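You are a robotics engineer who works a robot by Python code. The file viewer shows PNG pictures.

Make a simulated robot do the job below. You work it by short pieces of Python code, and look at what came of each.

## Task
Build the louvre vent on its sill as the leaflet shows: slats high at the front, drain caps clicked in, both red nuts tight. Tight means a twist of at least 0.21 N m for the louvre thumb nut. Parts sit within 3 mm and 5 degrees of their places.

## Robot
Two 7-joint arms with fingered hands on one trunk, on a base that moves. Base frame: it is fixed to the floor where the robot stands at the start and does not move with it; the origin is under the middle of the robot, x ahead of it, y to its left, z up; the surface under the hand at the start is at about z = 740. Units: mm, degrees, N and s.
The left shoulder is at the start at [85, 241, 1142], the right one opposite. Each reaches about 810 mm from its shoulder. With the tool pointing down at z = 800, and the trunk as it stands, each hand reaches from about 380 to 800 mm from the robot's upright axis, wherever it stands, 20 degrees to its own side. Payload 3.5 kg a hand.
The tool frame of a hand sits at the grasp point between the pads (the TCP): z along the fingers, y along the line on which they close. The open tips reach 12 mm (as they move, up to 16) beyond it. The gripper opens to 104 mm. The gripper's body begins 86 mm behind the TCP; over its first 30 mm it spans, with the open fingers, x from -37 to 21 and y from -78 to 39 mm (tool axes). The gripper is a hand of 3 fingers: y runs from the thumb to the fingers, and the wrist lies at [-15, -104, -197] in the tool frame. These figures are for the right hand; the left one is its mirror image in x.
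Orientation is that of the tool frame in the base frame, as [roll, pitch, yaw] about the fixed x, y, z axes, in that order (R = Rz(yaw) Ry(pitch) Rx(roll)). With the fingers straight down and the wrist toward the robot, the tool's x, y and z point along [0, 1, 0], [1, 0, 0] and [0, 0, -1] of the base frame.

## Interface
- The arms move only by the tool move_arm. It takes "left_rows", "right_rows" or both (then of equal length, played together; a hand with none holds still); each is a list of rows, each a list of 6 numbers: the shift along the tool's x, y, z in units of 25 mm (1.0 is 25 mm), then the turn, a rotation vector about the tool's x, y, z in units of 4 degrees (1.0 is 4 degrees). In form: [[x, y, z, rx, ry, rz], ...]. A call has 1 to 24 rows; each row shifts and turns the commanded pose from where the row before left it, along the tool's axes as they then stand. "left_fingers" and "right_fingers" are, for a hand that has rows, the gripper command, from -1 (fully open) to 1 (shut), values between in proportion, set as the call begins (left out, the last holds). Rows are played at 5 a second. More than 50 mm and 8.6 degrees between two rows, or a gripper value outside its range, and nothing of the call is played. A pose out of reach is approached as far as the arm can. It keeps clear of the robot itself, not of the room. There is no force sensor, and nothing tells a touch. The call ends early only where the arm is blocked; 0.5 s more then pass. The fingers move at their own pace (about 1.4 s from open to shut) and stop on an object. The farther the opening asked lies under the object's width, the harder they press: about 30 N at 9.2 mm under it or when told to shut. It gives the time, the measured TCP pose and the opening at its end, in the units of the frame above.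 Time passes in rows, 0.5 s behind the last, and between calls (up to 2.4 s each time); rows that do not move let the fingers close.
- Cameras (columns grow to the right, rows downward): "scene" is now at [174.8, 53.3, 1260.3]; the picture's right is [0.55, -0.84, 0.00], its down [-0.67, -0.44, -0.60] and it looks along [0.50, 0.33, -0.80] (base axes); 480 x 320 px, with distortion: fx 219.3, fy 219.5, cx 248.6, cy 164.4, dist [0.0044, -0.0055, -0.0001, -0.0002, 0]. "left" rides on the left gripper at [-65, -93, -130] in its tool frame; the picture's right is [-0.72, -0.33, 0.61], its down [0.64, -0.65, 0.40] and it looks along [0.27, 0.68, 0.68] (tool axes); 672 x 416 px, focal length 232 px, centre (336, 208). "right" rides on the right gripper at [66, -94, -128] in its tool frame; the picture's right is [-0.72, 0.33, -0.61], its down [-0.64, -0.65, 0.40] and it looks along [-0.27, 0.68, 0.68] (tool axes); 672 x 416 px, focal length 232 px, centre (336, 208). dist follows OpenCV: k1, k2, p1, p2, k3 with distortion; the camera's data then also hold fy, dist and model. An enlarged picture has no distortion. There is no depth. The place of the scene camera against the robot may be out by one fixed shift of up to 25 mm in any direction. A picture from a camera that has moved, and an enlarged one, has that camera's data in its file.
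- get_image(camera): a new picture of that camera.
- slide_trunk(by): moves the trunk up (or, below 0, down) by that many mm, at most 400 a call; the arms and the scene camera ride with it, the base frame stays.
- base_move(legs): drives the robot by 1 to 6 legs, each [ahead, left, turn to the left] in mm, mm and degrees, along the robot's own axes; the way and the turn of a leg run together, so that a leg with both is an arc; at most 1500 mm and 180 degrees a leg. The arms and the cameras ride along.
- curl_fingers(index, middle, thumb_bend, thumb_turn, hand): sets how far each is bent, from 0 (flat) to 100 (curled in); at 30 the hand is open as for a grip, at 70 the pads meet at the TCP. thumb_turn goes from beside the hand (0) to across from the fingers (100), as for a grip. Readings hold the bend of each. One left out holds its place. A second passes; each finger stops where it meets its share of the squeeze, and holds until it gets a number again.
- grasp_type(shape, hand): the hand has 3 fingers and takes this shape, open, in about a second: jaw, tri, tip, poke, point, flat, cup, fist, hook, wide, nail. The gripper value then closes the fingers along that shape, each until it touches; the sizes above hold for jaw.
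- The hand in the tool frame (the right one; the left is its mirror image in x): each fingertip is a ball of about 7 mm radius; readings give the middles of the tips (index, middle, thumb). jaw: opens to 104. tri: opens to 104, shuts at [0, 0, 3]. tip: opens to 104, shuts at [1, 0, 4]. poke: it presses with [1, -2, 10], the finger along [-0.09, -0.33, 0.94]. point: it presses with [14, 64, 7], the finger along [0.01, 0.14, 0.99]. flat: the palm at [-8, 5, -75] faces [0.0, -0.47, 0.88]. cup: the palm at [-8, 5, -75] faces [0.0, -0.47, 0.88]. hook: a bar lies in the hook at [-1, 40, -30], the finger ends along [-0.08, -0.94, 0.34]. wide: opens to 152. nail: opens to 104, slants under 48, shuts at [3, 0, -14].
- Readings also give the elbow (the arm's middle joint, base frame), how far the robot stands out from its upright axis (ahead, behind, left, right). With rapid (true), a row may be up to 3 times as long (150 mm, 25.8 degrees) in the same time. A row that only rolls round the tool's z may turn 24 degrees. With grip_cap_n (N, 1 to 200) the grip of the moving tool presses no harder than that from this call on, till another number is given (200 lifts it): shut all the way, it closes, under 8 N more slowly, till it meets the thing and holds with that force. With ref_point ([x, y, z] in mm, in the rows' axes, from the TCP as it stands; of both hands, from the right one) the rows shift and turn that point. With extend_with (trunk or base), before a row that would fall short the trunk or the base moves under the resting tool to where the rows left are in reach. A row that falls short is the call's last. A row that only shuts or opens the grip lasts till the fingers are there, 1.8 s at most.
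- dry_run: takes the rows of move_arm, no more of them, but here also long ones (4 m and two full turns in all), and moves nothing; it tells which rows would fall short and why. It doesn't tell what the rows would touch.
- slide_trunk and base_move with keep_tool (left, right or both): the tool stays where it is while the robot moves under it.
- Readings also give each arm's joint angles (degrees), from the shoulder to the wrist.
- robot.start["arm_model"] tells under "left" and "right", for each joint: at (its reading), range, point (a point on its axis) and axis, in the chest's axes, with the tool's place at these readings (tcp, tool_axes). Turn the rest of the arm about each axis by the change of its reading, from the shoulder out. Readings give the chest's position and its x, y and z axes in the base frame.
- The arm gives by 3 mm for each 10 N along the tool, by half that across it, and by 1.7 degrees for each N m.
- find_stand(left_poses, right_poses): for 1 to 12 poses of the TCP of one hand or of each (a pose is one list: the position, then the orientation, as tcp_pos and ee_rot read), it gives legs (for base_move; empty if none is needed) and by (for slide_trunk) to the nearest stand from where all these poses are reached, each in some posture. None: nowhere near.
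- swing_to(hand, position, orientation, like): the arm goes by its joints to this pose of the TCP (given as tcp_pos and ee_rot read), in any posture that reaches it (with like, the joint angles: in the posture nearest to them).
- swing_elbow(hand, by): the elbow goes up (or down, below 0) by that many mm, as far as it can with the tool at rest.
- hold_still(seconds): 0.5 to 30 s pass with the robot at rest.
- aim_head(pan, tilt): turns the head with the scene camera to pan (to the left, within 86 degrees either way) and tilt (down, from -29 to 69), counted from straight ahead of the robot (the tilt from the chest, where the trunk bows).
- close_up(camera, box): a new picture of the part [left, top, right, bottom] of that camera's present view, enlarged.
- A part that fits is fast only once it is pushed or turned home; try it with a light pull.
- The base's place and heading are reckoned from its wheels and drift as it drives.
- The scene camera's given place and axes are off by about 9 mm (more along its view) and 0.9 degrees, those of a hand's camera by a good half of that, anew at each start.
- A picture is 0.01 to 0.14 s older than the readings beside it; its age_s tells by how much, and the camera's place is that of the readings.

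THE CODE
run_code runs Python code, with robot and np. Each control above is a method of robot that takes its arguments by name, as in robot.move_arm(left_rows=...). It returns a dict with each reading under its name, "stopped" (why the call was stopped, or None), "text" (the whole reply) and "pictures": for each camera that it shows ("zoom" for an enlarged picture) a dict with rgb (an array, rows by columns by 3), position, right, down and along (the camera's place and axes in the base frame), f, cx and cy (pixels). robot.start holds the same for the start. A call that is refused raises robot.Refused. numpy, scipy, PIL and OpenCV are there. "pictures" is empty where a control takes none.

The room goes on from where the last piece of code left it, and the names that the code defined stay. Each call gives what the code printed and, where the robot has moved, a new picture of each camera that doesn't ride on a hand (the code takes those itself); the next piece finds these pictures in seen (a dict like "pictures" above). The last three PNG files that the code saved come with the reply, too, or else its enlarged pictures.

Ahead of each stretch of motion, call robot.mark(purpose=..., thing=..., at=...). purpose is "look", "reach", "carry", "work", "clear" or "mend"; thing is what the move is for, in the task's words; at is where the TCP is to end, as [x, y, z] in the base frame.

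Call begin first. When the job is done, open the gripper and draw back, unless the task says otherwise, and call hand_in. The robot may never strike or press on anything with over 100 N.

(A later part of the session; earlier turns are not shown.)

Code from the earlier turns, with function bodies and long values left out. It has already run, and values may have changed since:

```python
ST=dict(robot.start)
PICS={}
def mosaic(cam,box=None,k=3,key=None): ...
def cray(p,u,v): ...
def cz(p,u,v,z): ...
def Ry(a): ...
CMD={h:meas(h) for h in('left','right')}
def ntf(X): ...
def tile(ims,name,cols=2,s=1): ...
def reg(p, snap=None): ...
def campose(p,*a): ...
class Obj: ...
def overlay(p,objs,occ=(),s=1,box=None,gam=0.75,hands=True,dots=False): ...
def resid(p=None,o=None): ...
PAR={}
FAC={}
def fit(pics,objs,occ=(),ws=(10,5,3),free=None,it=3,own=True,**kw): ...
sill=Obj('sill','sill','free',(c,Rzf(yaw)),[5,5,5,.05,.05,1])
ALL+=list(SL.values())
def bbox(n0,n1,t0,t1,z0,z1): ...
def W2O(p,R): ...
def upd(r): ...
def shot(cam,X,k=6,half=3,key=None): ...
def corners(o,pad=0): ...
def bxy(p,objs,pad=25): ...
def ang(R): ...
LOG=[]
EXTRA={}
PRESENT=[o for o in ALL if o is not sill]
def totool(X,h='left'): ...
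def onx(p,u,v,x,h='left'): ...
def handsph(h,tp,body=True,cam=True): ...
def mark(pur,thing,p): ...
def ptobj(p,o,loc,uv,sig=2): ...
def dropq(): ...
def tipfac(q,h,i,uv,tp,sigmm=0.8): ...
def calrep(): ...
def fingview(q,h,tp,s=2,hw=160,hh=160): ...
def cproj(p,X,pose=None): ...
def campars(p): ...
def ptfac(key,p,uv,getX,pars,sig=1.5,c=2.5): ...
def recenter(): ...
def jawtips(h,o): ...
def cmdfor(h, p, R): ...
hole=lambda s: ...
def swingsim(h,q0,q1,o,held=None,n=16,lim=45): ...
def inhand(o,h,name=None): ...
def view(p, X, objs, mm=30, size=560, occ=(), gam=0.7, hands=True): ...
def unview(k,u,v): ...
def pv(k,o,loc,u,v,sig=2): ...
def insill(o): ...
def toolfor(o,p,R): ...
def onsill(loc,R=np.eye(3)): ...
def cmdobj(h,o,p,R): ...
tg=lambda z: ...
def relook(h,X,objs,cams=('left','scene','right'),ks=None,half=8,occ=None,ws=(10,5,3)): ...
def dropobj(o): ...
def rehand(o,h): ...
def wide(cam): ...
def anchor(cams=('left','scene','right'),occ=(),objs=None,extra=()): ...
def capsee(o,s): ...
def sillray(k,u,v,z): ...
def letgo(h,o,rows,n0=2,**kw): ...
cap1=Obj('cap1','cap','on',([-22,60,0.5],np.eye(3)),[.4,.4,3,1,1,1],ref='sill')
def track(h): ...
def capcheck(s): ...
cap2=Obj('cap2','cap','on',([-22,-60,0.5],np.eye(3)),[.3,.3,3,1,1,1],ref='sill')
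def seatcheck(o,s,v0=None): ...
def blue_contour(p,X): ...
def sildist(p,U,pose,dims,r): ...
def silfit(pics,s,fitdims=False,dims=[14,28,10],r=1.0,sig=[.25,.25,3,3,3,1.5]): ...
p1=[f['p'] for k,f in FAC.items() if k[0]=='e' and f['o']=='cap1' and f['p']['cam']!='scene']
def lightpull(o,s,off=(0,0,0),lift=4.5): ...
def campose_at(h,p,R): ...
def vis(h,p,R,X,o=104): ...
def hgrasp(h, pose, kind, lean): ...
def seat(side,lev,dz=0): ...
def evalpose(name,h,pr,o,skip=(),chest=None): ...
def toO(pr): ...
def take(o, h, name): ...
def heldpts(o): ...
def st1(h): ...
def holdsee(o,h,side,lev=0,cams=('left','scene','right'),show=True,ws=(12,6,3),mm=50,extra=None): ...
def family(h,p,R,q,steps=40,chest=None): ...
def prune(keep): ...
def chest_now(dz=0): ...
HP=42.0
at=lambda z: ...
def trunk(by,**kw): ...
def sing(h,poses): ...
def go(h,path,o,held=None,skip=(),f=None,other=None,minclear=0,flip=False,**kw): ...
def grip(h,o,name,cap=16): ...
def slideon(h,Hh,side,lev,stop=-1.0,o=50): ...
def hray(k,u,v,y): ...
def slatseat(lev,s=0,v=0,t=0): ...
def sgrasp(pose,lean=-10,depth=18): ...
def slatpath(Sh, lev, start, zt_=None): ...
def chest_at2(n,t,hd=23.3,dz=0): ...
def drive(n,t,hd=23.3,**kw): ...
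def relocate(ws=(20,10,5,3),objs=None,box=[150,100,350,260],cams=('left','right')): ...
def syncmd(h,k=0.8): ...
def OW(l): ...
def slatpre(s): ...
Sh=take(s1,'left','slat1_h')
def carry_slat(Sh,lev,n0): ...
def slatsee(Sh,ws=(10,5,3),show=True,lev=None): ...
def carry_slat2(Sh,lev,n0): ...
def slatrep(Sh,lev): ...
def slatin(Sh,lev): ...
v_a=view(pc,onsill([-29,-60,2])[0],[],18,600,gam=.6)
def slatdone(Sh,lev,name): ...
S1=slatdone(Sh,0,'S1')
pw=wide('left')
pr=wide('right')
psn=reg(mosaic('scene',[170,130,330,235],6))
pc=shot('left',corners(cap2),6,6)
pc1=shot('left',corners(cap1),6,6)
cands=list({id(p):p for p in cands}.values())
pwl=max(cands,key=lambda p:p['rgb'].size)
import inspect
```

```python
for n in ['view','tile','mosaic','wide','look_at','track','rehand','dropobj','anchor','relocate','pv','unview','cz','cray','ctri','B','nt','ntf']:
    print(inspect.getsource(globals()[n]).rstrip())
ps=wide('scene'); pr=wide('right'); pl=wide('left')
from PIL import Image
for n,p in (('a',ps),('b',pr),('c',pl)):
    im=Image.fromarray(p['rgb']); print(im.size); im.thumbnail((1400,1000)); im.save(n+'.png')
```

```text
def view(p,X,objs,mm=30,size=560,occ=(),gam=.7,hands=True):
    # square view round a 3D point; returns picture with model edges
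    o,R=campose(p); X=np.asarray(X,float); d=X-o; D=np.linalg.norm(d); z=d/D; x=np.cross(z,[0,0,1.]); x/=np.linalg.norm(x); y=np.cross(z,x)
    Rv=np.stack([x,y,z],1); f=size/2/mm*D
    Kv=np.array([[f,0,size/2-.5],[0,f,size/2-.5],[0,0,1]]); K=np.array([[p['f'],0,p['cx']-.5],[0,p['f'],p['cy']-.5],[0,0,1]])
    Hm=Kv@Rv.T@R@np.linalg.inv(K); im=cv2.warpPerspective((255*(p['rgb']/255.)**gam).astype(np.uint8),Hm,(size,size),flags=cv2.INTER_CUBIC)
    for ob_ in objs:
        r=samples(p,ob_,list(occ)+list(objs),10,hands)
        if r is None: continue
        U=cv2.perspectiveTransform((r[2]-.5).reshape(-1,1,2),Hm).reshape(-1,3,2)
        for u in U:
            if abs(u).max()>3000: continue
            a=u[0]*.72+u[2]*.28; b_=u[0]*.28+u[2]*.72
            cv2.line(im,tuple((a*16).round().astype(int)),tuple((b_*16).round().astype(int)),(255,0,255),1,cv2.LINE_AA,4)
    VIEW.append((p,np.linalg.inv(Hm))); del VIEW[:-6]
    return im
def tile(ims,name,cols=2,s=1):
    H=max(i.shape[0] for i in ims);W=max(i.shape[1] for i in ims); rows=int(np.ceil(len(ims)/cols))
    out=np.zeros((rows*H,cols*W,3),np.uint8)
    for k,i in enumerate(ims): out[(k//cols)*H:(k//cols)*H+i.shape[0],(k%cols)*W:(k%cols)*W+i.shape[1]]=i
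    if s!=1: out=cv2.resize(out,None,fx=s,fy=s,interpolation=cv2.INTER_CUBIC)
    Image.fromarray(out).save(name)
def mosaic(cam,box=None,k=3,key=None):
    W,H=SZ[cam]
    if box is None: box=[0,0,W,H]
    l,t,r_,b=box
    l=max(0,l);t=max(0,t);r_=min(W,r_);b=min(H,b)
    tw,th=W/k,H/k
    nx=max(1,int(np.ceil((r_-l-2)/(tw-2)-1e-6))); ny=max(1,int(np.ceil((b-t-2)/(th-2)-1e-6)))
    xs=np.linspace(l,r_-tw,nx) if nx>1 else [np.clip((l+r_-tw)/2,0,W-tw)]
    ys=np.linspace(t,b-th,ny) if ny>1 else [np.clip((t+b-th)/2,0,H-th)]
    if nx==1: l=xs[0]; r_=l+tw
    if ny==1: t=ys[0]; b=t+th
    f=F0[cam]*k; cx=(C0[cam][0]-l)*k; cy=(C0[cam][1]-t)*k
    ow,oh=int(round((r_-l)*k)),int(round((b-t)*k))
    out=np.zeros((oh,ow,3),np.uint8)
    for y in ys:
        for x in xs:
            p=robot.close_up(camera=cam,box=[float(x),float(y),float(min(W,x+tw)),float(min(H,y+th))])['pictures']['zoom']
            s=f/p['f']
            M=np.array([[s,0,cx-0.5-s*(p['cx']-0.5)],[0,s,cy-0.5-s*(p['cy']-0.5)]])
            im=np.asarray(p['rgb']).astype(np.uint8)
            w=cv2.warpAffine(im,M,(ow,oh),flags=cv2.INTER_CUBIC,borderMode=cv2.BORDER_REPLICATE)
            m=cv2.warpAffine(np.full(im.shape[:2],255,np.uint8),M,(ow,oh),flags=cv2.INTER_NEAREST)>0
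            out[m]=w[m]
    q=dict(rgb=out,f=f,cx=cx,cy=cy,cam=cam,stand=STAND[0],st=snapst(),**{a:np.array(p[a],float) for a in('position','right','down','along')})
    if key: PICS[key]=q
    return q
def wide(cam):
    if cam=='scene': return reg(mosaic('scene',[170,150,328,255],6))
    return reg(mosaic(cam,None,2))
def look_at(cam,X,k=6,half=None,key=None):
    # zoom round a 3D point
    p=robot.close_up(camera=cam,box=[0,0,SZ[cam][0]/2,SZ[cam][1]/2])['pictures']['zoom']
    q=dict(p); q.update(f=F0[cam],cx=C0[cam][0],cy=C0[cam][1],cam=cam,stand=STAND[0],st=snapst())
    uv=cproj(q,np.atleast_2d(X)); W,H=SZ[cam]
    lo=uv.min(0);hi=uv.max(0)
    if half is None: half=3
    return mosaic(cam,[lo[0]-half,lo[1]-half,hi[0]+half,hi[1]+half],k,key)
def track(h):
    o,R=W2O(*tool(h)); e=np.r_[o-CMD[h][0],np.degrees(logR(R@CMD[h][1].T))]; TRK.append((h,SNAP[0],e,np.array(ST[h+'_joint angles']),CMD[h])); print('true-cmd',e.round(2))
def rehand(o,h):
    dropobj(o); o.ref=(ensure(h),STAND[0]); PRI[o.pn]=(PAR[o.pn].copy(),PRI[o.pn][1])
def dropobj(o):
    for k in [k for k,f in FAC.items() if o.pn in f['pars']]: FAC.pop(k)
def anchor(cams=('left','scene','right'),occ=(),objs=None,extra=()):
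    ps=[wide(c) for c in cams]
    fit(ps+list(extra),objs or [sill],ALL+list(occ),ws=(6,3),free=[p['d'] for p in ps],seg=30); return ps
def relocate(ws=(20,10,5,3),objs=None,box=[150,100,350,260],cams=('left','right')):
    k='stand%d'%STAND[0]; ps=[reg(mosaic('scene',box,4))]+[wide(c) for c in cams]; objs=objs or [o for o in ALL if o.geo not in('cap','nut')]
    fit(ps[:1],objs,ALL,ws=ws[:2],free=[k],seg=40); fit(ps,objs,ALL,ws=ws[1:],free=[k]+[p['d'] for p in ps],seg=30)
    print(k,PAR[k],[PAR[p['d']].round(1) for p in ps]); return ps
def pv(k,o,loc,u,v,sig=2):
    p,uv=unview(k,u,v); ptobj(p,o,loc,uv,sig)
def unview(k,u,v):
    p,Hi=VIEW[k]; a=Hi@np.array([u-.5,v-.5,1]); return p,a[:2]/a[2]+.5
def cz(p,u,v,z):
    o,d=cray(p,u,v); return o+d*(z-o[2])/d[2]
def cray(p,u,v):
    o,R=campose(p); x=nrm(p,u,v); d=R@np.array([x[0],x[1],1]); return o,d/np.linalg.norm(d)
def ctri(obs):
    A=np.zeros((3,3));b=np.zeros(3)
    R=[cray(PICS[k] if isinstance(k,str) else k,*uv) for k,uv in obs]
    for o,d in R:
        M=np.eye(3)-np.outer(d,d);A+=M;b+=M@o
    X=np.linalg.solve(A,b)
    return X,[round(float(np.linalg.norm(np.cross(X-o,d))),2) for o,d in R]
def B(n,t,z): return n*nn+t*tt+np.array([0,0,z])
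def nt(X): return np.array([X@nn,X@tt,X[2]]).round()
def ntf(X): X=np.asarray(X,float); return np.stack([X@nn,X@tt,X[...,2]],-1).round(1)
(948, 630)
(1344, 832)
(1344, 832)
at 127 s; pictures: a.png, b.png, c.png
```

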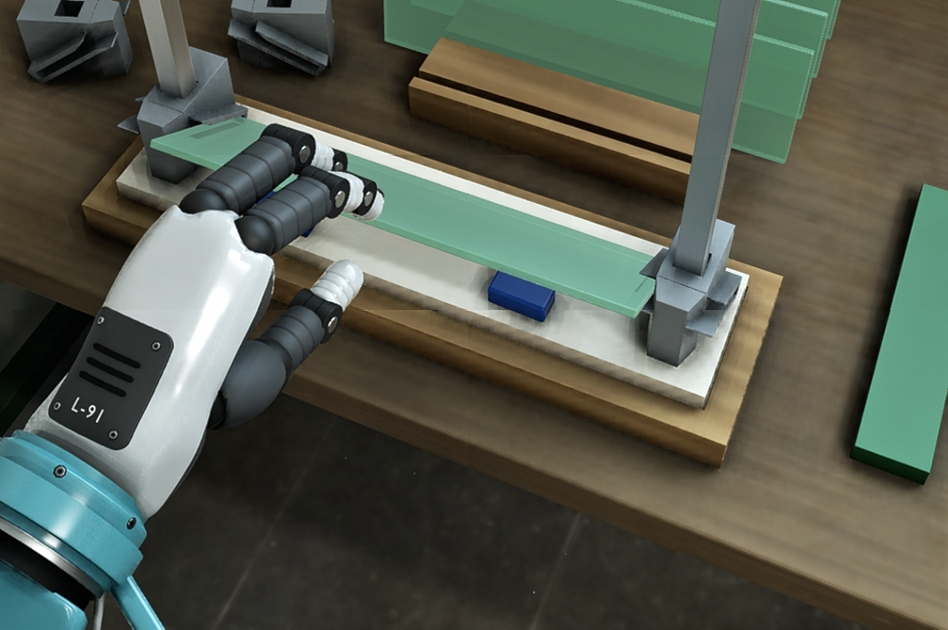

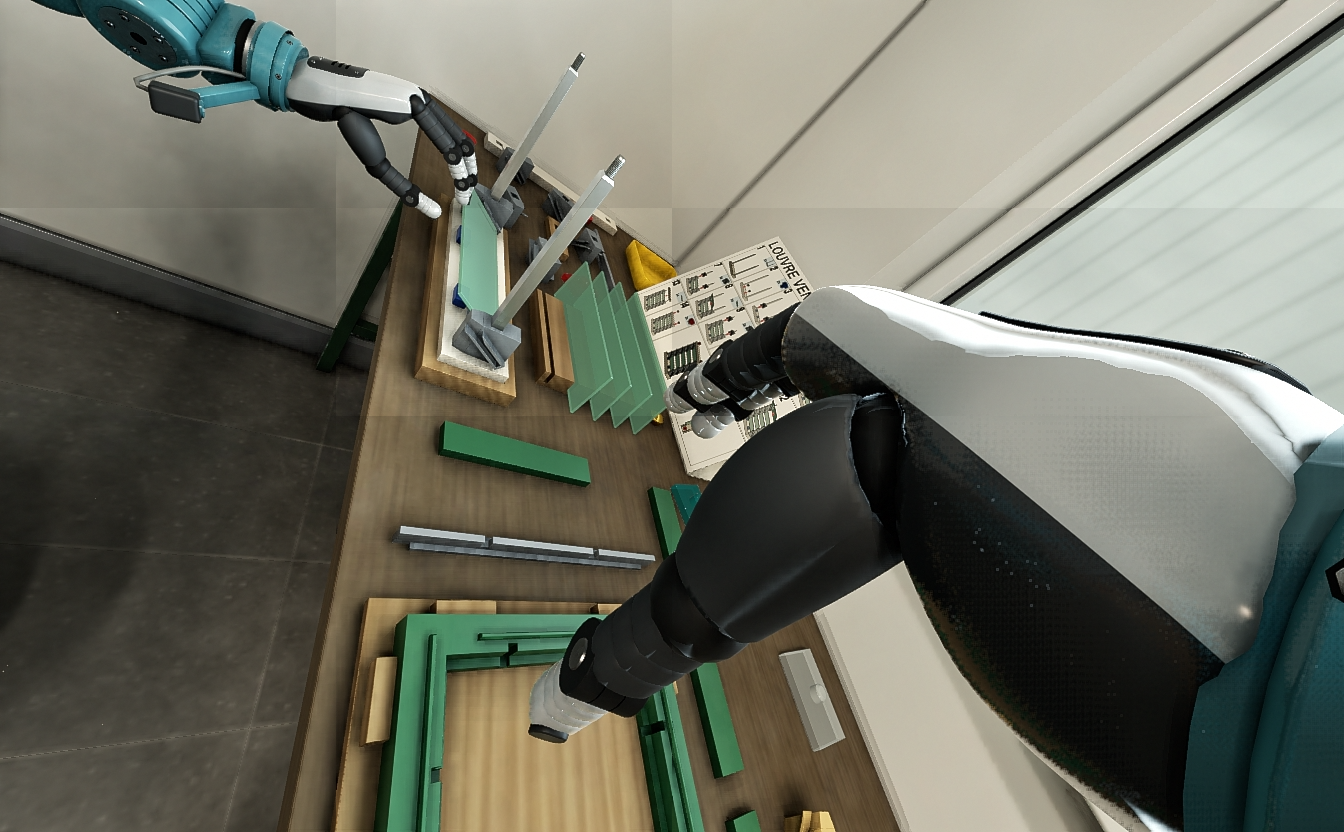

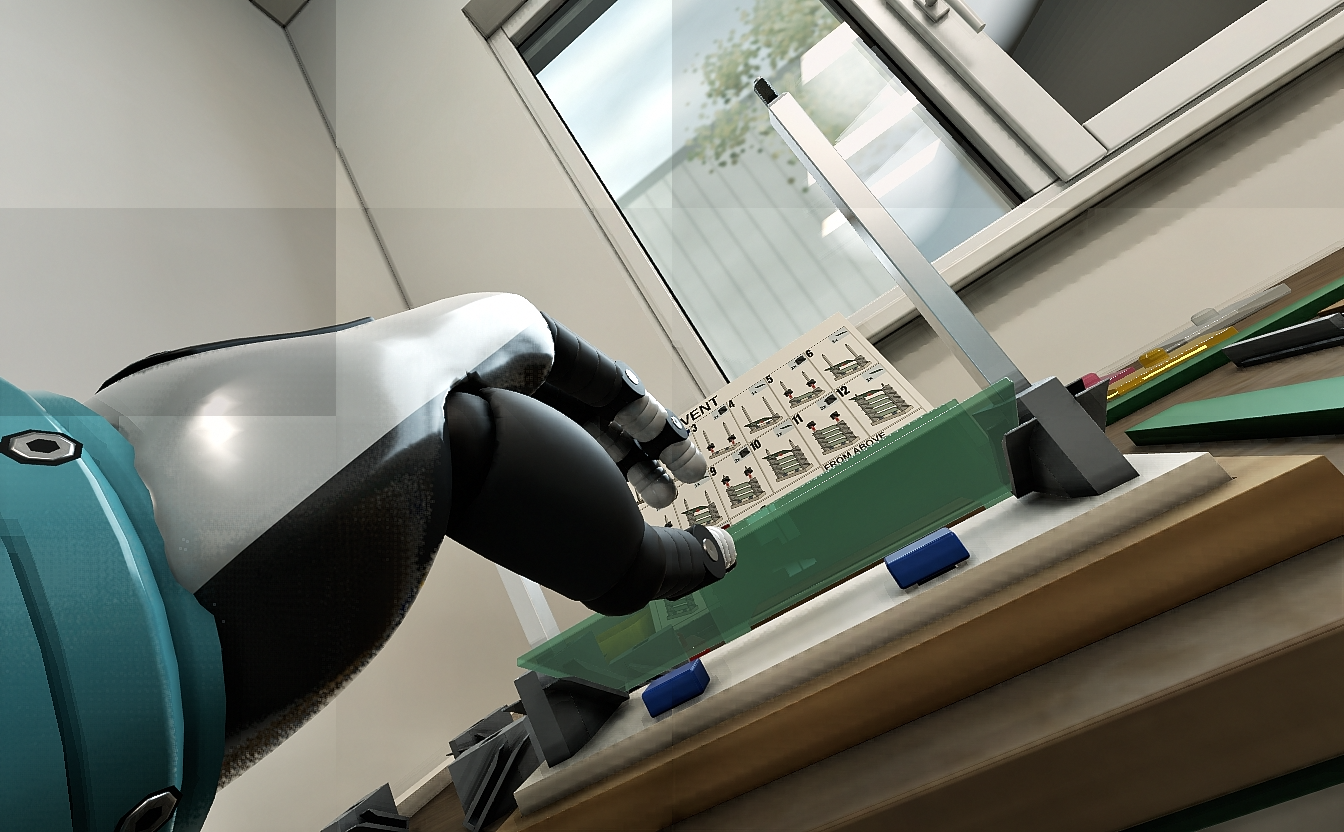

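```python
for k,p in PICS.items(): print(k,p['cam'],p.get('stand'),p['rgb'].shape,p['st'].get('head pan, tilt'),'d' in p)
p=reg(mosaic('scene',None,3)); Image.fromarray(p['rgb']).save('a.png')
```

```text
A_s scene 0 (1040, 1520, 3) [-25, 45] True
A_l left 0 (1248, 1266, 3) [-25, 45] True
A_r right 0 (1128, 1350, 3) [-25, 45] True
A_s2 scene 0 (1170, 1440, 3) [-25, 45] True
s0 scene 0 (320, 480, 3) [33.3, 53.0] True
sL scene 0 (320, 480, 3) [33.3, 53.0] True
A_l2 left 0 (832, 1344, 3) [-25, 45] True
A_r2 right 0 (832, 1344, 3) [-25, 45] True
B_s scene 1 (960, 1440, 3) [23.9, 45.9] True
B_s6 scene 1 (960, 1440, 3) [23.9, 45.9] True
B_l left 1 (1160, 1568, 3) [23.9, 45.9] True
B_r right 1 (1600, 1360, 3) [23.9, 45.9] True
C_l left 1 (1424, 1368, 3) [23.9, 45.9] True
C_s scene 1 (448, 480, 3) [23.9, 45.9] True
C_r right 1 (1080, 896, 3) [23.9, 45.9] True
D_l left 1 (1350, 1400, 3) [23.9, 45.9] True
D_s scene 1 (900, 1260, 3) [23.9, 45.9] True
at 127 s; pictures: a.png
```

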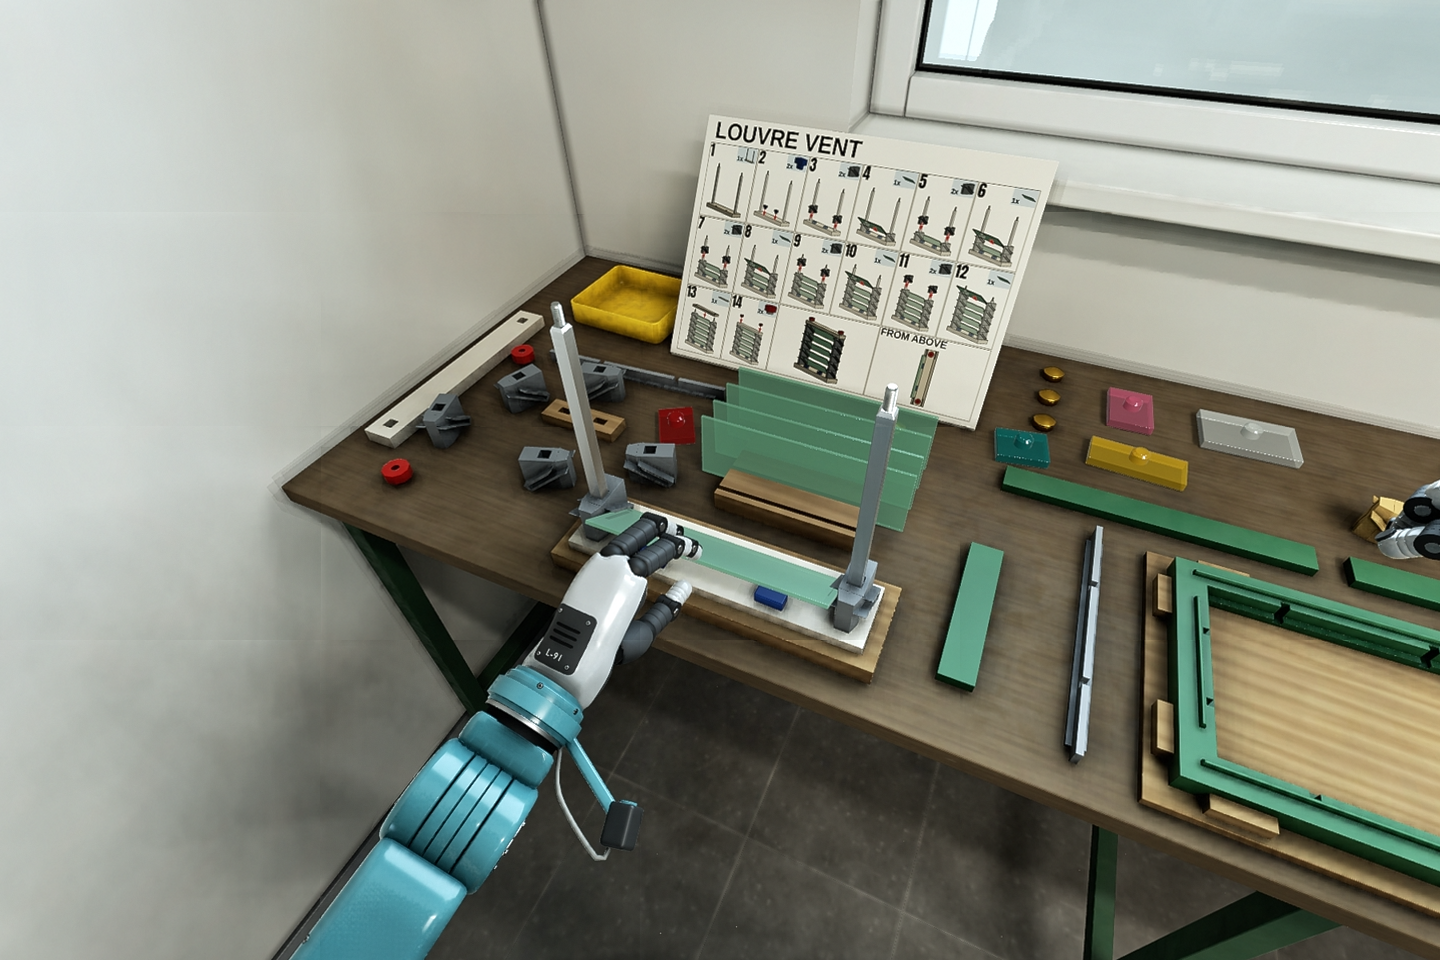

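```python
for n,k in (('a','A_s2'),('b','A_r'),('c','A_s')):
    im=Image.fromarray(PICS[k]['rgb']); im.thumbnail((1450,1200)); im.save(n+'.png')
```

```text
at 127 s; pictures: a.png, b.png, c.png
```

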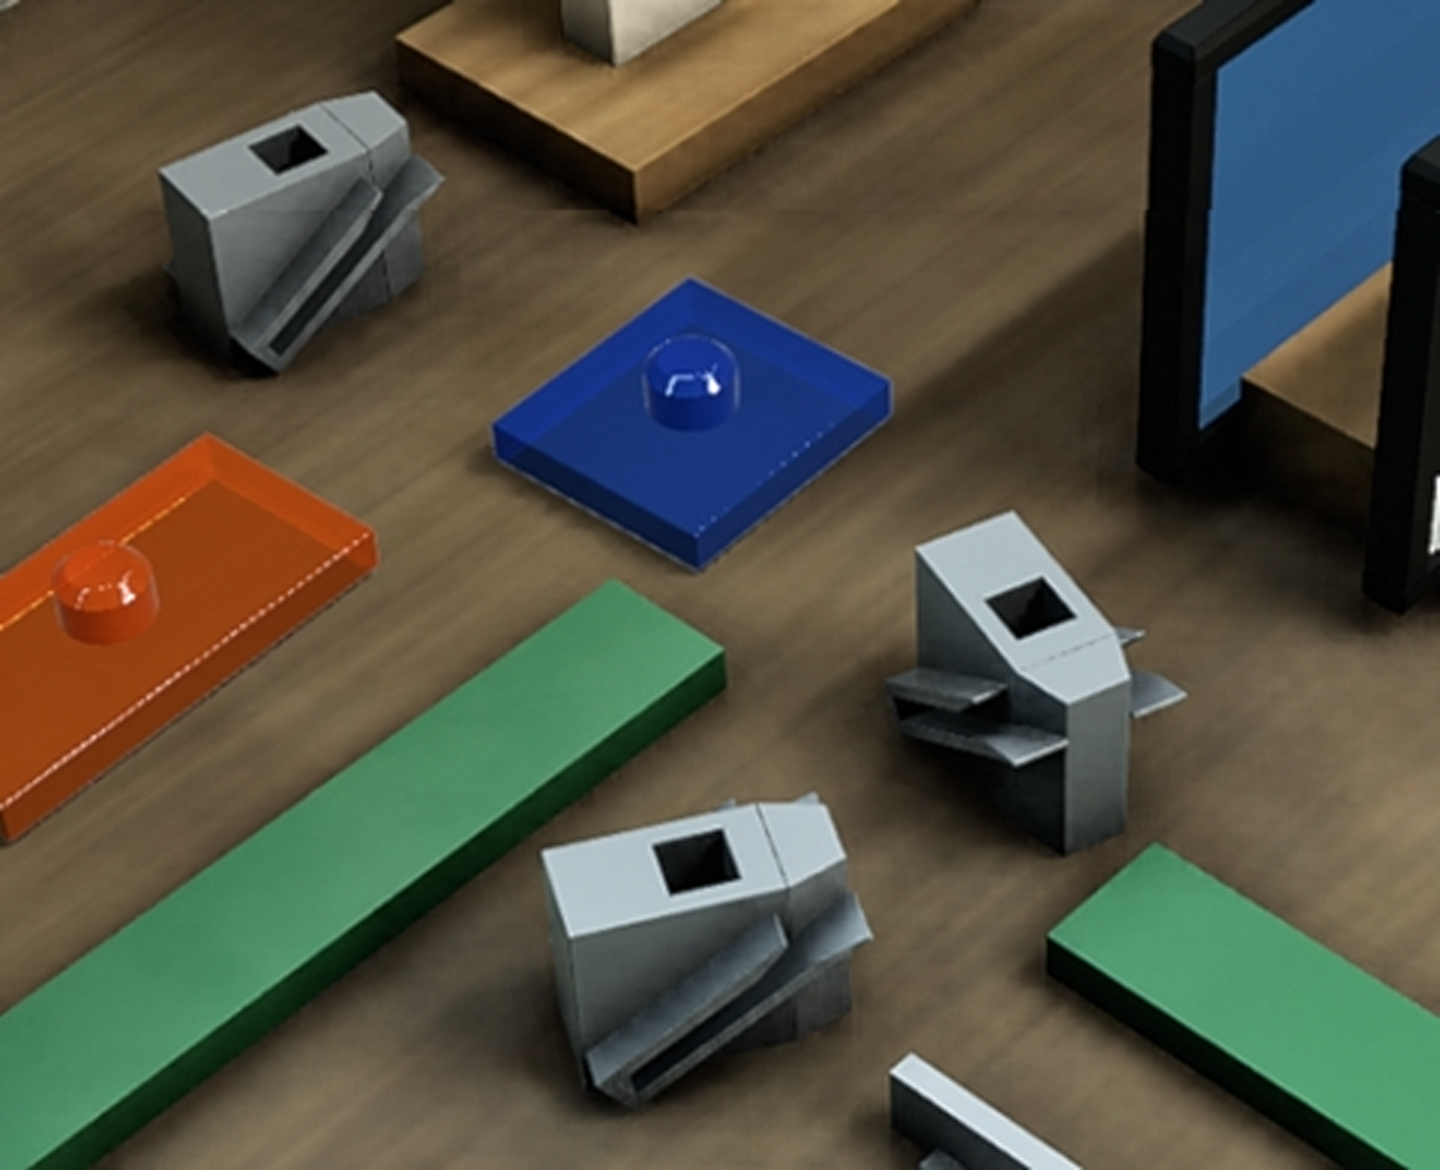

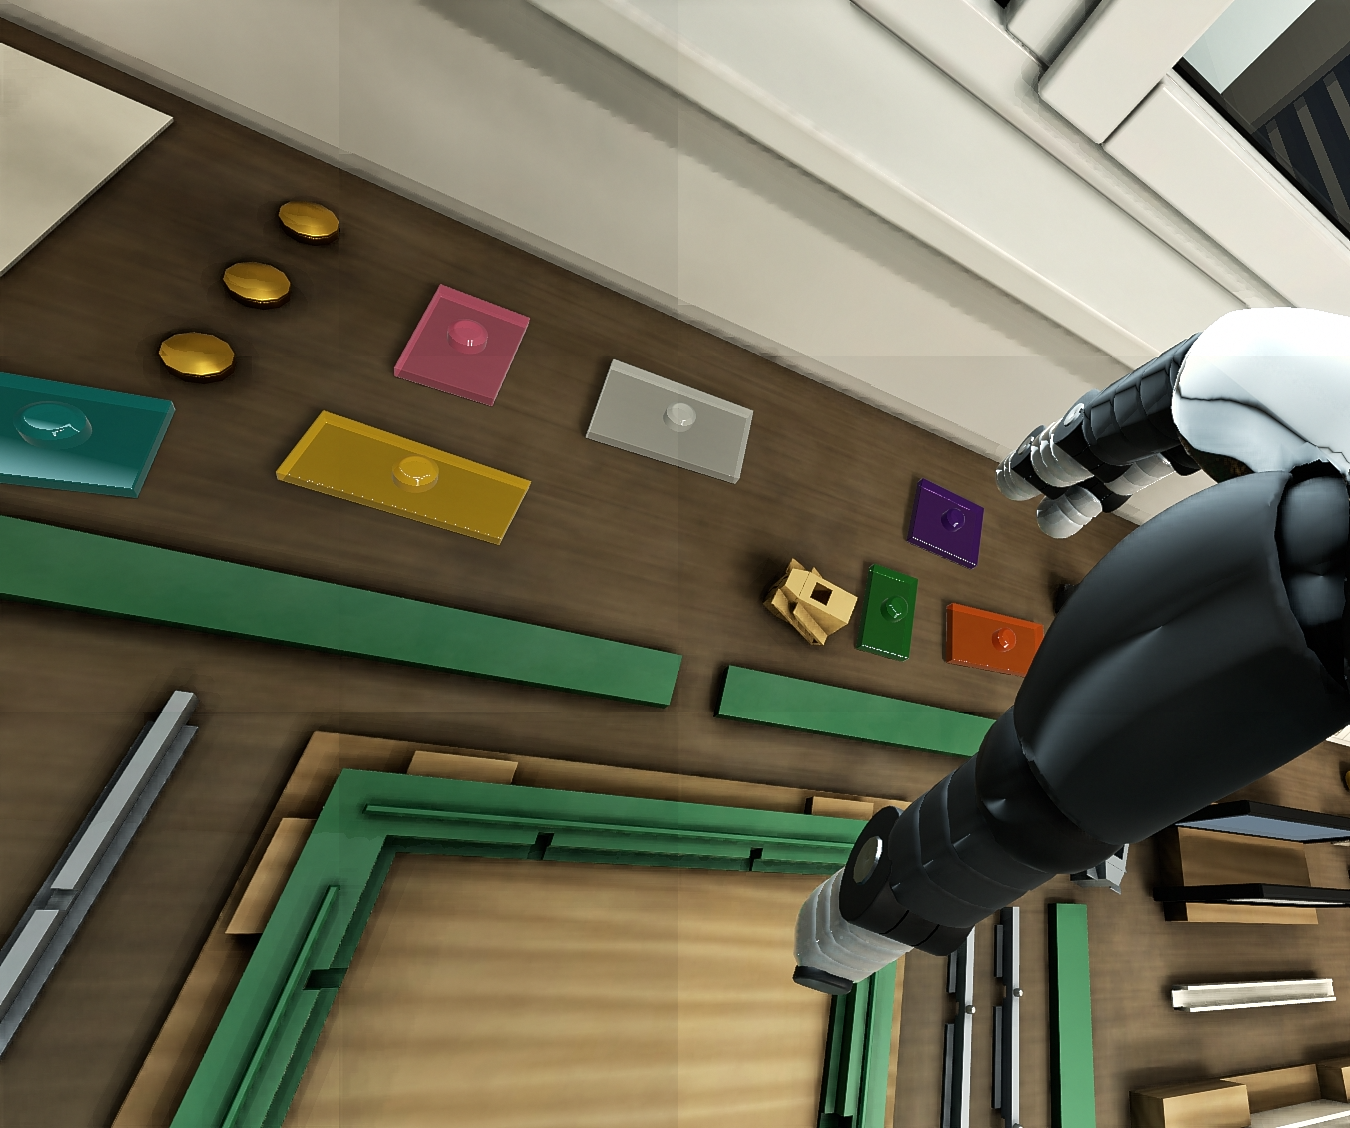

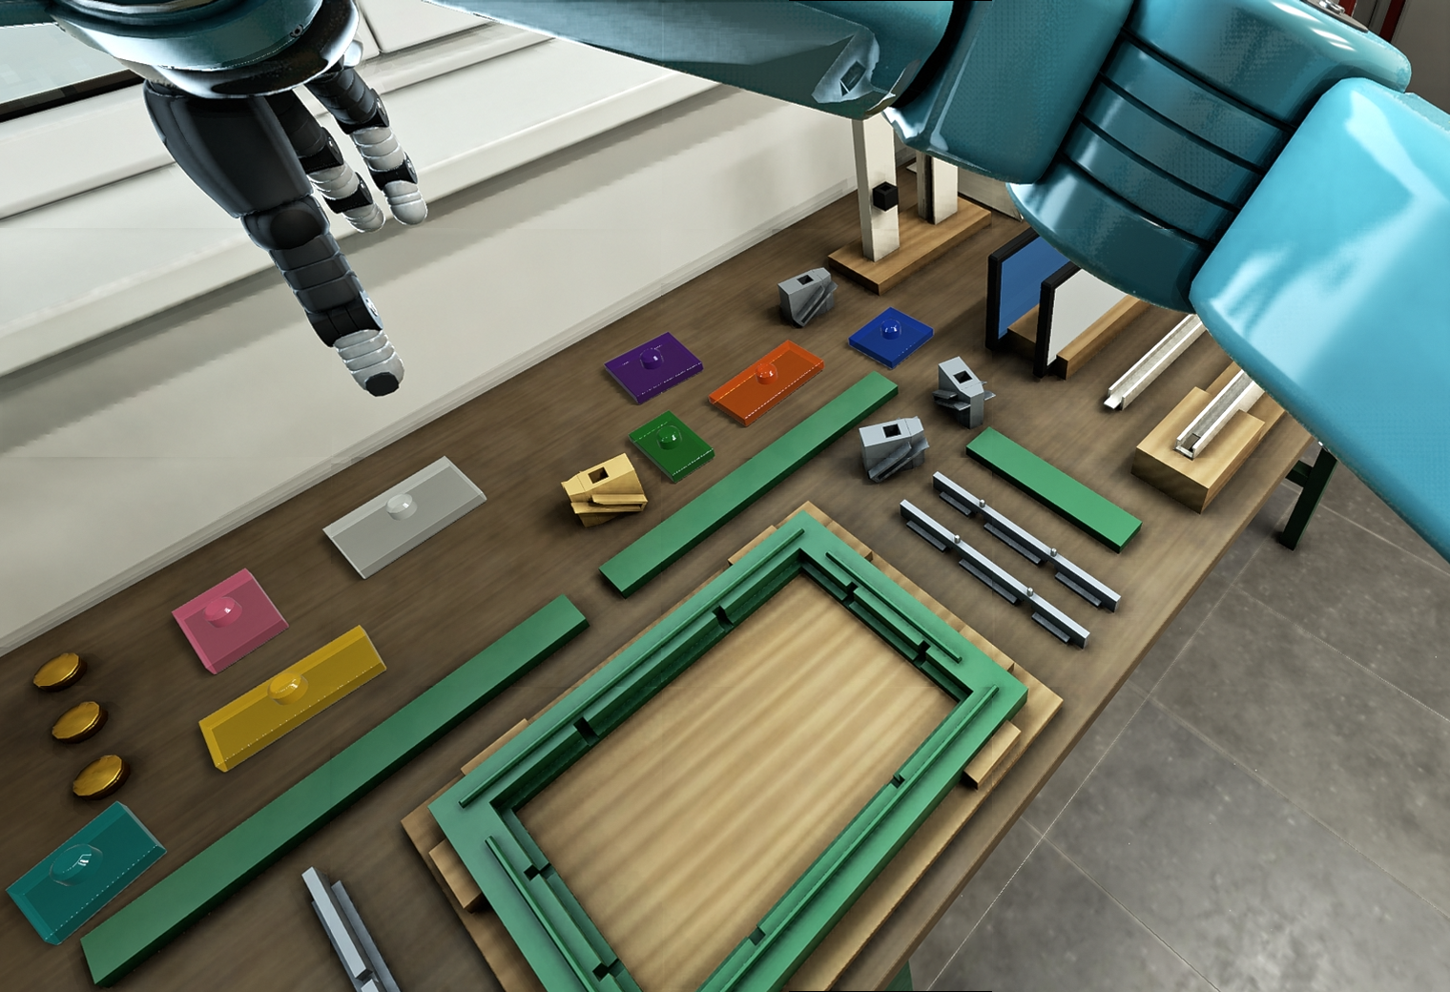

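```python
p=PICS['A_s2']; zt=PAR['zt'][0]; RH={}
for n,bk1,bk2,n1,n2 in (('hR1',(160,170),(209,219),(376,91),(408,125)),('hR2',(542,852),(572,937),(824,806),(843,860)),('hR3',(917,548),(1014,511),(1068,704),(1129,678))):
    b=(cz(p,*bk1,zt+42)+cz(p,*bk2,zt+42))/2; f=(cz(p,*n1,zt+42)+cz(p,*n2,zt+42))/2; c=(b+f)/2; a=np.degrees(np.arctan2(*(f-b)[1::-1]))
    print(n,ntf(c),a-23.7,np.linalg.norm(f-b))
    RH[n]=Obj(n,'holder','table',[c[0],c[1],a],[15,15,8])
fit([p],list(RH.values()),ws=(12,6,3),hands=False)
for o in RH.values(): print(o.name,ntf(o.pose()[0]),ang(o.pose()[1]),resid(o=o.name))
Image.fromarray(overlay(p,list(RH.values()),hands=False)).save('a.png')
q=PICS['A_s']; s=1520/1450
for nm,uv,z in [('blue frame foot',(1175,478),0),('white frame foot',(1388,608),0),('board corner',(635,220),0),('board corner2',(398,70),0),('green strip L end',(1048,972),0),('green strip',(1157,845),8),('long green',(726,685),0),('long green2',(612,578),8),('bluetile',(695,570),0),('bluetile',(890,415),0),('orange',(378,565),0),('rail end',(908,1055),14)]:
    print(nm,ntf(cz(p,*uv,zt+z)))
for nm,uv,z in [('post foot',(880,262),12),('post foot2',(940,225),12),('frame corner',(808,503),8),('frame corner2',(1062,700),8),('frame corner3',(402,822),8),('table edge',(1310,440),0),('table edge',(900,975),0),('wall',(850,190),0),('wall',(0,655),0),('block',(1203,510),0),('block',(1133,470),0),('table leg foot',(1290,545),-740)]:
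    print(nm,ntf(cz(q,uv[0]*s,uv[1]*s,zt+z)))
```

```text
hR1 [ 735.2 -550.4  781.7] -102.1764941064343 51.585082700109865
hR2 [ 521.5 -455.3  781.7] -122.07484009511386 50.94590071275025
hR3 [ 519.3 -545.1  781.7] -200.11155200286558 51.43510123975296
hR1 [ 736.  -550.7  739.7] [   0.      0.   -101.87] ['scene_2/hR1 n95 med0.60 in72%']
hR2 [ 521.8 -455.7  739.7] [   0.      0.   -121.68] ['scene_2/hR2 n114 med0.52 in74%']
hR3 [ 519.5 -545.1  739.7] [  0.     0.   160.02] ['scene_2/hR3 n84 med0.54 in82%']
blue frame foot [ 551.1 -630.4  739.7]
white frame foot [ 492.4 -627.5  739.7]
board corner [ 701.4 -619.1  739.7]
board corner2 [ 785.8 -623.8  739.7]
green strip L end [ 480.9 -505.3  739.7]
green strip [ 481.5 -538.2  747.7]
long green [ 580.1 -521.8  739.7]
long green2 [ 613.5 -523.6  747.7]
bluetile [ 608.6 -542.5  739.7]
bluetile [ 611.  -606.   739.7]
orange [ 659.9 -500.3  739.7]
rail end [ 479.2 -464.1  753.7]
post foot [ 730.2 -651.6  751.7]
post foot2 [ 728.6 -750.4  751.7]
frame corner [ 540.8 -372.7  747.7]
frame corner2 [ 282.  -371.5  747.7]
frame corner3 [544.8 -39.2 747.7]
table edge [ 257.7 -720.5  739.7]
table edge [ 258.5 -185.   739.7]
wall [ 880.4 -749.6  739.7]
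wall [887.  103.2 739.7]
block [ 291.4 -587.   739.7]
block [ 359.  -586.2  739.7]
table leg foot [  293.9 -1233.     -0.3]
at 127 s; pictures: a.png
```

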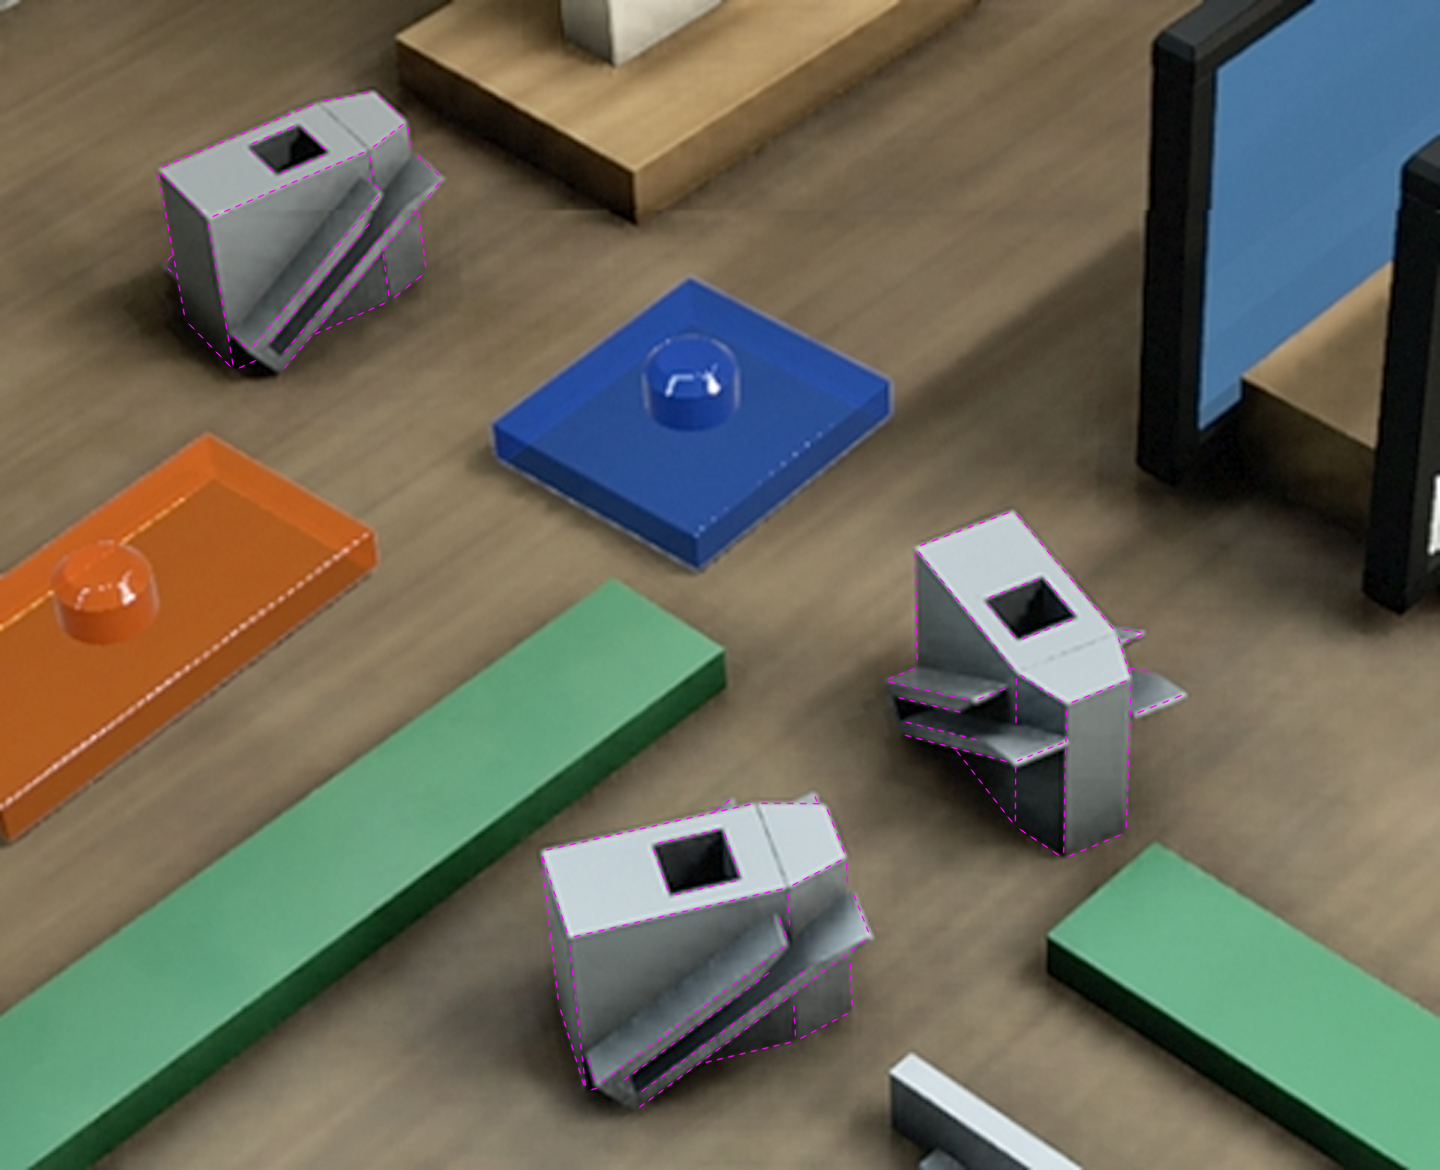

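```python
hR1,hR2,hR3=RH['hR1'],RH['hR2'],RH['hR3']
for o in RH.values(): ALL.append(o); PRESENT.append(o)
EXTRA.update(prack=bbox(485,560,-850,-626,zt,865),wposts=bbox(715,760,-780,-640,zt,1020),wboard=bbox(700,790,-830,-618,zt,zt+12),frame=bbox(282,545,-372,-39,zt,zt+35),gstrip=bbox(330,482,-538,-505,zt,zt+8),
  lgreen=bbox(580,614,-523,-230,zt,zt+8),rails=bbox(300,482,-470,-415,zt,zt+20),block=bbox(291,360,-740,-586,zt,zt+40),btile=bbox(608,665,-606,-542,zt,zt+22),otile=bbox(658,705,-501,-400,zt,zt+22))
for st in ((-100,-400),(-100,-470),(-30,-470),(-100,-550)):
    ch=chest_at2(*st); print('--- stand',st)
    evalpose('hR2 right +30','right',hgrasp('right',hR2.pose(),'end',30),62,skip=('hR2',),chest=ch)
    evalpose('hR3 left -30','left',hgrasp('left',hR3.pose(),'end',-30),62,skip=('hR3','hR2'),chest=ch)
    evalpose('hR3 right +30','right',hgrasp('right',hR3.pose(),'end',30),62,skip=('hR3',),chest=ch)
    evalpose('hR3 right -30','right',hgrasp('right',hR3.pose(),'end',-30),62,skip=('hR3',),chest=ch)
    evalpose('hR2 left side -25','left',hgrasp('left',hR2.pose(),'side',-25),40,skip=('hR2',),chest=ch)
```

```text
--- stand (-100, -400)
hR2 right +30 NO IK
hR3 left -30: left 1 rows; ikerr 0.0; margin 19 (j2 row 0); q [73, -4, -70, 49, 59, -40, 37] elb [259, -210, 972]; otherhand -4(forearm,0), gstrip 15(thumb,0), table 16(finger,0)
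hR3 right +30: right 1 rows; ikerr 0.0; margin 47 (j4 row 0); q [47, 31, -45, 97, 23, -60, 76] elb [160, -783, 902]; prack 8(body,0), gstrip 15(thumb,0), table 16(finger,0)
hR3 right -30: right 1 rows; ikerr 0.0; margin 23 (j2 row 0); q [97, 0, -118, 59, -122, 85, -101] elb [290, -621, 1070]; gstrip 13(thumb,0), table 17(finger,0)
hR2 left side -25: left 1 rows; ikerr 0.0; margin 30 (j2 row 0); q [69, 7, -56, 55, 67, -52, 8] elb [257, -152, 960]; otherhand -41(forearm,0), rails 19(thumb,0)
--- stand (-100, -470)
hR2 right +30 NO IK
hR3 left -30: left 1 rows; ikerr 0.0; margin 34 (j2 row 0); q [85, 11, -97, 63, -102, 27, -134] elb [282, -203, 1019]; otherhand -19(upper,0), gstrip 15(thumb,0), table 16(finger,0)
hR3 right +30: right 1 rows; ikerr 0.0; margin 44 (j2 row 0); q [49, 21, -48, 94, 15, -65, 80] elb [179, -803, 891]; prack 8(body,0), gstrip 15(thumb,0), table 16(finger,0)
hR3 right -30: right 1 rows; ikerr 0.0; margin 10 (j2 row 0); q [77, -13, -74, 40, 13, -96, 60] elb [255, -622, 994]; gstrip 13(thumb,0), table 17(finger,0)
hR2 left side -25: left 1 rows; ikerr 0.0; margin 39 (j2 row 0); q [66, 16, -52, 62, 71, -56, 3] elb [244, -172, 950]; otherhand -20(forearm,0), rails 19(thumb,0)
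--- stand (-30, -470)
hR2 right +30: right 1 rows; ikerr 0.0; margin 32 (j2 row 0); q [67, 9, -53, 55, 86, -68, -22] elb [317, -740, 951]; prack 15(forearm,0), hR3_rib 16(thumb,0), table 16(finger,0), hR3 18(thumb,0)
hR3 left -30: left 1 rows; ikerr 0.0; margin 38 (j2 row 0); q [59, 15, -62, 86, 44, -52, 49] elb [291, -180, 917]; otherhand -11(upper,0), gstrip 15(thumb,0), table 16(finger,0)
hR3 right +30: right 1 rows; ikerr 0.0; margin 33 (j4 row 0); q [38, 24, -45, 111, 9, -73, 82] elb [202, -817, 863]; prack 8(body,0), gstrip 15(thumb,0), table 16(finger,0)
hR3 right -30: right 1 rows; ikerr 0.0; margin 7 (j6 row 0); q [81, -2, -92, 69, 32, -108, 79] elb [341, -678, 1000]; gstrip 13(thumb,0), table 17(finger,0)
hR2 left side -25: left 1 rows; ikerr 0.0; margin 54 (j2 row 0); q [69, 31, -71, 87, 70, -46, 25] elb [298, -103, 967]; otherhand -41(upper,0), rails 19(thumb,0)
--- stand (-100, -550)
hR2 right +30 NO IK
hR3 left -30: left 1 rows; ikerr 0.0; margin 41 (j2 row 0); q [62, 18, -54, 72, 61, -50, 26] elb [230, -241, 934]; gstrip 15(thumb,0), table 16(finger,0)
hR3 right +30: right 1 rows; ikerr 0.0; margin 33 (j2 row 0); q [53, 10, -53, 86, 8, -67, 85] elb [199, -822, 892]; prack 8(body,0), gstrip 15(thumb,0), table 16(finger,0)
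hR3 right -30 NO IK
hR2 left side -25: left 1 rows; ikerr 0.0; margin 47 (j2 row 0); q [63, 24, -45, 65, 75, -60, -5] elb [227, -209, 947]; otherhand 15(forearm,0), rails 19(thumb,0)
at 127 s; pictures: none, as the robot has not moved
```

```python
p=PICS['A_s2']
def hgt(p,foot,uv):
    o,d=cray(p,*uv); s=((foot-o)[:2]@d[:2])/(d[:2]@d[:2]); return ntf(o+d*s)
print(hgt(p,cz(p,1175,478,zt),(1195,52)),hgt(p,cz(p,1388,608,zt),(1435,172)))
for st in ((-100,-400),(-100,-470),(-50,-430),(-150,-470)):
    ch=chest_at2(*st); print('--- stand',st)
    for ln in(-30,30): evalpose('hR2 right %d'%ln,'right',hgrasp('right',hR2.pose(),'end',ln),62,skip=('hR2',),chest=ch)
    evalpose('hR3 left -30','left',hgrasp('left',hR3.pose(),'end',-30),62,skip=('hR3','hR2'),chest=ch)
for st in ((-212,122),(-160,122),(-160,200),(-120,250)):
    ch=chest_at2(*st); print('--- stand',st)
    for dz in(211,0):
        for ln in(-30,30): evalpose('R2 right %d dz%d'%(ln,dz),'right',hgrasp('right',seat(-1,1,dz),'end',ln),50,chest=ch)
        evalpose('L2 left -30 dz%d'%dz,'left',hgrasp('left',seat(1,1,dz),'end',-30),50,chest=ch)
```

```text
[ 550.9 -630.5  849.5] [ 491.7 -628.   851.2]
--- stand (-100, -400)
hR2 right -30: right 1 rows; ikerr 0.0; margin 43 (j2 row 0); q [64, 20, -68, 89, 26, -58, -2] elb [227, -725, 940]; table 17(finger,0), rails 18(thumb,0)
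hR2 right 30 NO IK
hR3 left -30: left 1 rows; ikerr 0.0; margin 19 (j2 row 0); q [71, -4, -66, 49, 56, -41, 35] elb [256, -213, 967]; otherhand 1(forearm,0), gstrip 15(thumb,0), table 16(finger,0)
--- stand (-100, -470)
hR2 right -30: right 1 rows; ikerr 0.0; margin 32 (j2 row 0); q [67, 9, -71, 80, 22, -59, 2] elb [243, -736, 944]; table 17(finger,0), rails 18(thumb,0)
hR2 right 30 NO IK
hR3 left -30: left 1 rows; ikerr 0.0; margin 30 (j2 row 0); q [66, 7, -60, 63, 56, -46, 33] elb [248, -219, 945]; gstrip 15(thumb,0), table 16(finger,0), otherhand 17(forearm,0)
--- stand (-50, -430)
hR2 right -30: right 1 rows; ikerr 0.0; margin 43 (j2 row 0); q [62, 20, -71, 98, 19, -65, 6] elb [271, -750, 929]; table 17(finger,0), rails 18(thumb,0)
hR2 right 30: right 1 rows; ikerr 0.0; margin 33 (j2 row 0); q [69, 10, -49, 48, 88, -73, -30] elb [301, -706, 959]; hR3_rib 16(thumb,0), table 16(finger,0), prack 17(forearm,0), hR3 18(thumb,0)
hR3 left -30: left 1 rows; ikerr 0.0; margin 34 (j2 row 0); q [83, 11, -96, 75, -125, 32, -111] elb [328, -167, 1008]; otherhand -52(upper,0), gstrip 15(thumb,0), table 16(finger,0)
--- stand (-150, -470)
hR2 right -30: right 1 rows; ikerr 0.0; margin 27 (j2 row 0); q [71, 4, -69, 63, 28, -51, -6] elb [205, -707, 962]; table 17(finger,0), rails 18(thumb,0)
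hR2 right 30 NO IK
hR3 left -30: left 1 rows; ikerr 0.0; margin 21 (j2 row 0); q [74, -2, -59, 36, 70, -42, 12] elb [216, -271, 982]; gstrip 15(thumb,0), table 16(finger,0)
--- stand (-212, 122)
R2 right -30 dz211 NO IK
R2 right 30 dz211: right 1 rows; ikerr 0.0; margin 34 (j2 row 0); q [104, 11, -72, 94, 59, -77, 92] elb [179, -155, 1129]; 
L2 left -30 dz211: left 1 rows; ikerr 0.0; margin 44 (j6 row 0); q [88, 72, -51, 93, 98, -71, 29] elb [0, 639, 1099]; 
R2 right -30 dz0 NO IK
R2 right 30 dz0: right 1 rows; ikerr 0.0; margin 32 (j2 row 0); q [66, 9, -65, 94, 26, -70, 83] elb [130, -146, 942]; S1 17(thumb,0), R1 17(finger,0), postR 18(finger,0)
L2 left -30 dz0: left 1 rows; ikerr 0.0; margin 51 (j4 row 0); q [36, 61, -19, 93, 83, -56, 18] elb [-29, 619, 980]; L1 17(finger,0), S1 18(thumb,0), postL 18(finger,0)
--- stand (-160, 122)
R2 right -30 dz211 NO IK
R2 right 30 dz211: right 1 rows; ikerr 0.0; margin 34 (j6 row 0); q [106, 13, -74, 105, 59, -81, 102] elb [229, -165, 1140]; 
L2 left -30 dz211: left 1 rows; ikerr 0.0; margin 39 (j4 row 0); q [81, 82, -46, 105, 102, -68, 32] elb [1, 655, 1107]; 
R2 right -30 dz0 NO IK
R2 right 30 dz0: right 1 rows; ikerr 0.0; margin 34 (j2 row 0); q [61, 11, -66, 106, 20, -78, 87] elb [165, -152, 921]; S1 17(thumb,0), R1 17(finger,0), postR 18(finger,0)
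L2 left -30 dz0: left 1 rows; ikerr 0.0; margin 39 (j4 row 0); q [16, 67, -5, 105, 84, -52, 21] elb [-27, 636, 991]; L1 17(finger,0), S1 18(thumb,0), postL 18(finger,0)
--- stand (-160, 200)
R2 right -30 dz211: right 1 rows; ikerr 0.0; margin 8 (j6 row 0); q [130, -9, -97, 80, 78, -107, 71] elb [193, 29, 1244]; 
R2 right 30 dz211: right 1 rows; ikerr 0.0; margin 29 (j4 row 0); q [104, 28, -71, 115, 63, -80, 98] elb [209, -161, 1130]; 
L2 left -30 dz211: left 1 rows; ikerr 0.0; margin 29 (j4 row 0); q [85, 75, -48, 115, 92, -68, 49] elb [36, 723, 1100]; 
R2 right -30 dz0: right 1 rows; ikerr 0.0; margin 9 (j6 row 0); q [97, -9, -102, 82, 49, -106, 81] elb [223, 30, 1078]; otherhand 2(cam,0), S1 15(thumb,0), postR 16(body,0), R1 18(finger,0)
R2 right 30 dz0: right 1 rows; ikerr 0.0; margin 28 (j4 row 0); q [58, 24, -61, 116, 26, -75, 83] elb [144, -145, 921]; S1 17(thumb,0), R1 17(finger,0), postR 18(finger,0)
L2 left -30 dz0: left 1 rows; ikerr 0.0; margin 29 (j4 row 0); q [42, 74, -41, 115, 72, -40, 46] elb [5, 722, 1032]; L1 17(finger,0), S1 18(thumb,0), postL 18(finger,0)
--- stand (-120, 250)
R2 right -30 dz211: right 1 rows; ikerr 0.0; margin 9 (j6 row 0); q [136, 1, -99, 99, 85, -106, 80] elb [225, 27, 1274]; 
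R2 right 30 dz211: right 1 rows; ikerr 0.0; margin 16 (j4 row 0); q [105, 39, -69, 128, 67, -81, 100] elb [221, -162, 1132]; 
L2 left -30 dz211 NO IK
R2 right -30 dz0: right 1 rows; ikerr 0.0; margin 9 (j6 row 0); q [104, -2, -109, 101, 57, -106, 94] elb [272, 40, 1112]; otherhand 2(cam,0), S1 15(thumb,0), postR 16(body,0), R1 18(finger,0)
R2 right 30 dz0: right 1 rows; ikerr 0.0; margin 15 (j4 row 0); q [52, 34, -57, 129, 27, -76, 83] elb [148, -145, 917]; S1 17(thumb,0), R1 17(finger,0), postR 18(finger,0)
L2 left -30 dz0: left 1 rows; ikerr 0.0; margin 16 (j4 row 0); q [42, 75, -46, 128, 55, -42, 65] elb [43, 773, 1034]; L1 17(finger,0), S1 18(thumb,0), postL 18(finger,0)
at 127 s; pictures: none, as the robot has not moved
```

```python
EXTRA['prack']=bbox(485,560,-850,-626,zt,853)
for n,k in (('a','A_r2'),('b','A_l2')):
    im=Image.fromarray(PICS[k]['rgb']); im.thumbnail((1450,1200)); im.save(n+'.png')
print([ (l['snap'],l['stand'],l['st']['head pan, tilt']) for l in LOG[:6]])
```

```text
[(4, 1, [23.9, 45.9]), (5, 1, [23.9, 45.9]), (6, 1, [23.9, 45.9]), (7, 1, [23.9, 45.9]), (8, 1, [23.9, 45.9]), (9, 1, [23.9, 45.9])]
at 127 s; pictures: a.png, b.png
```

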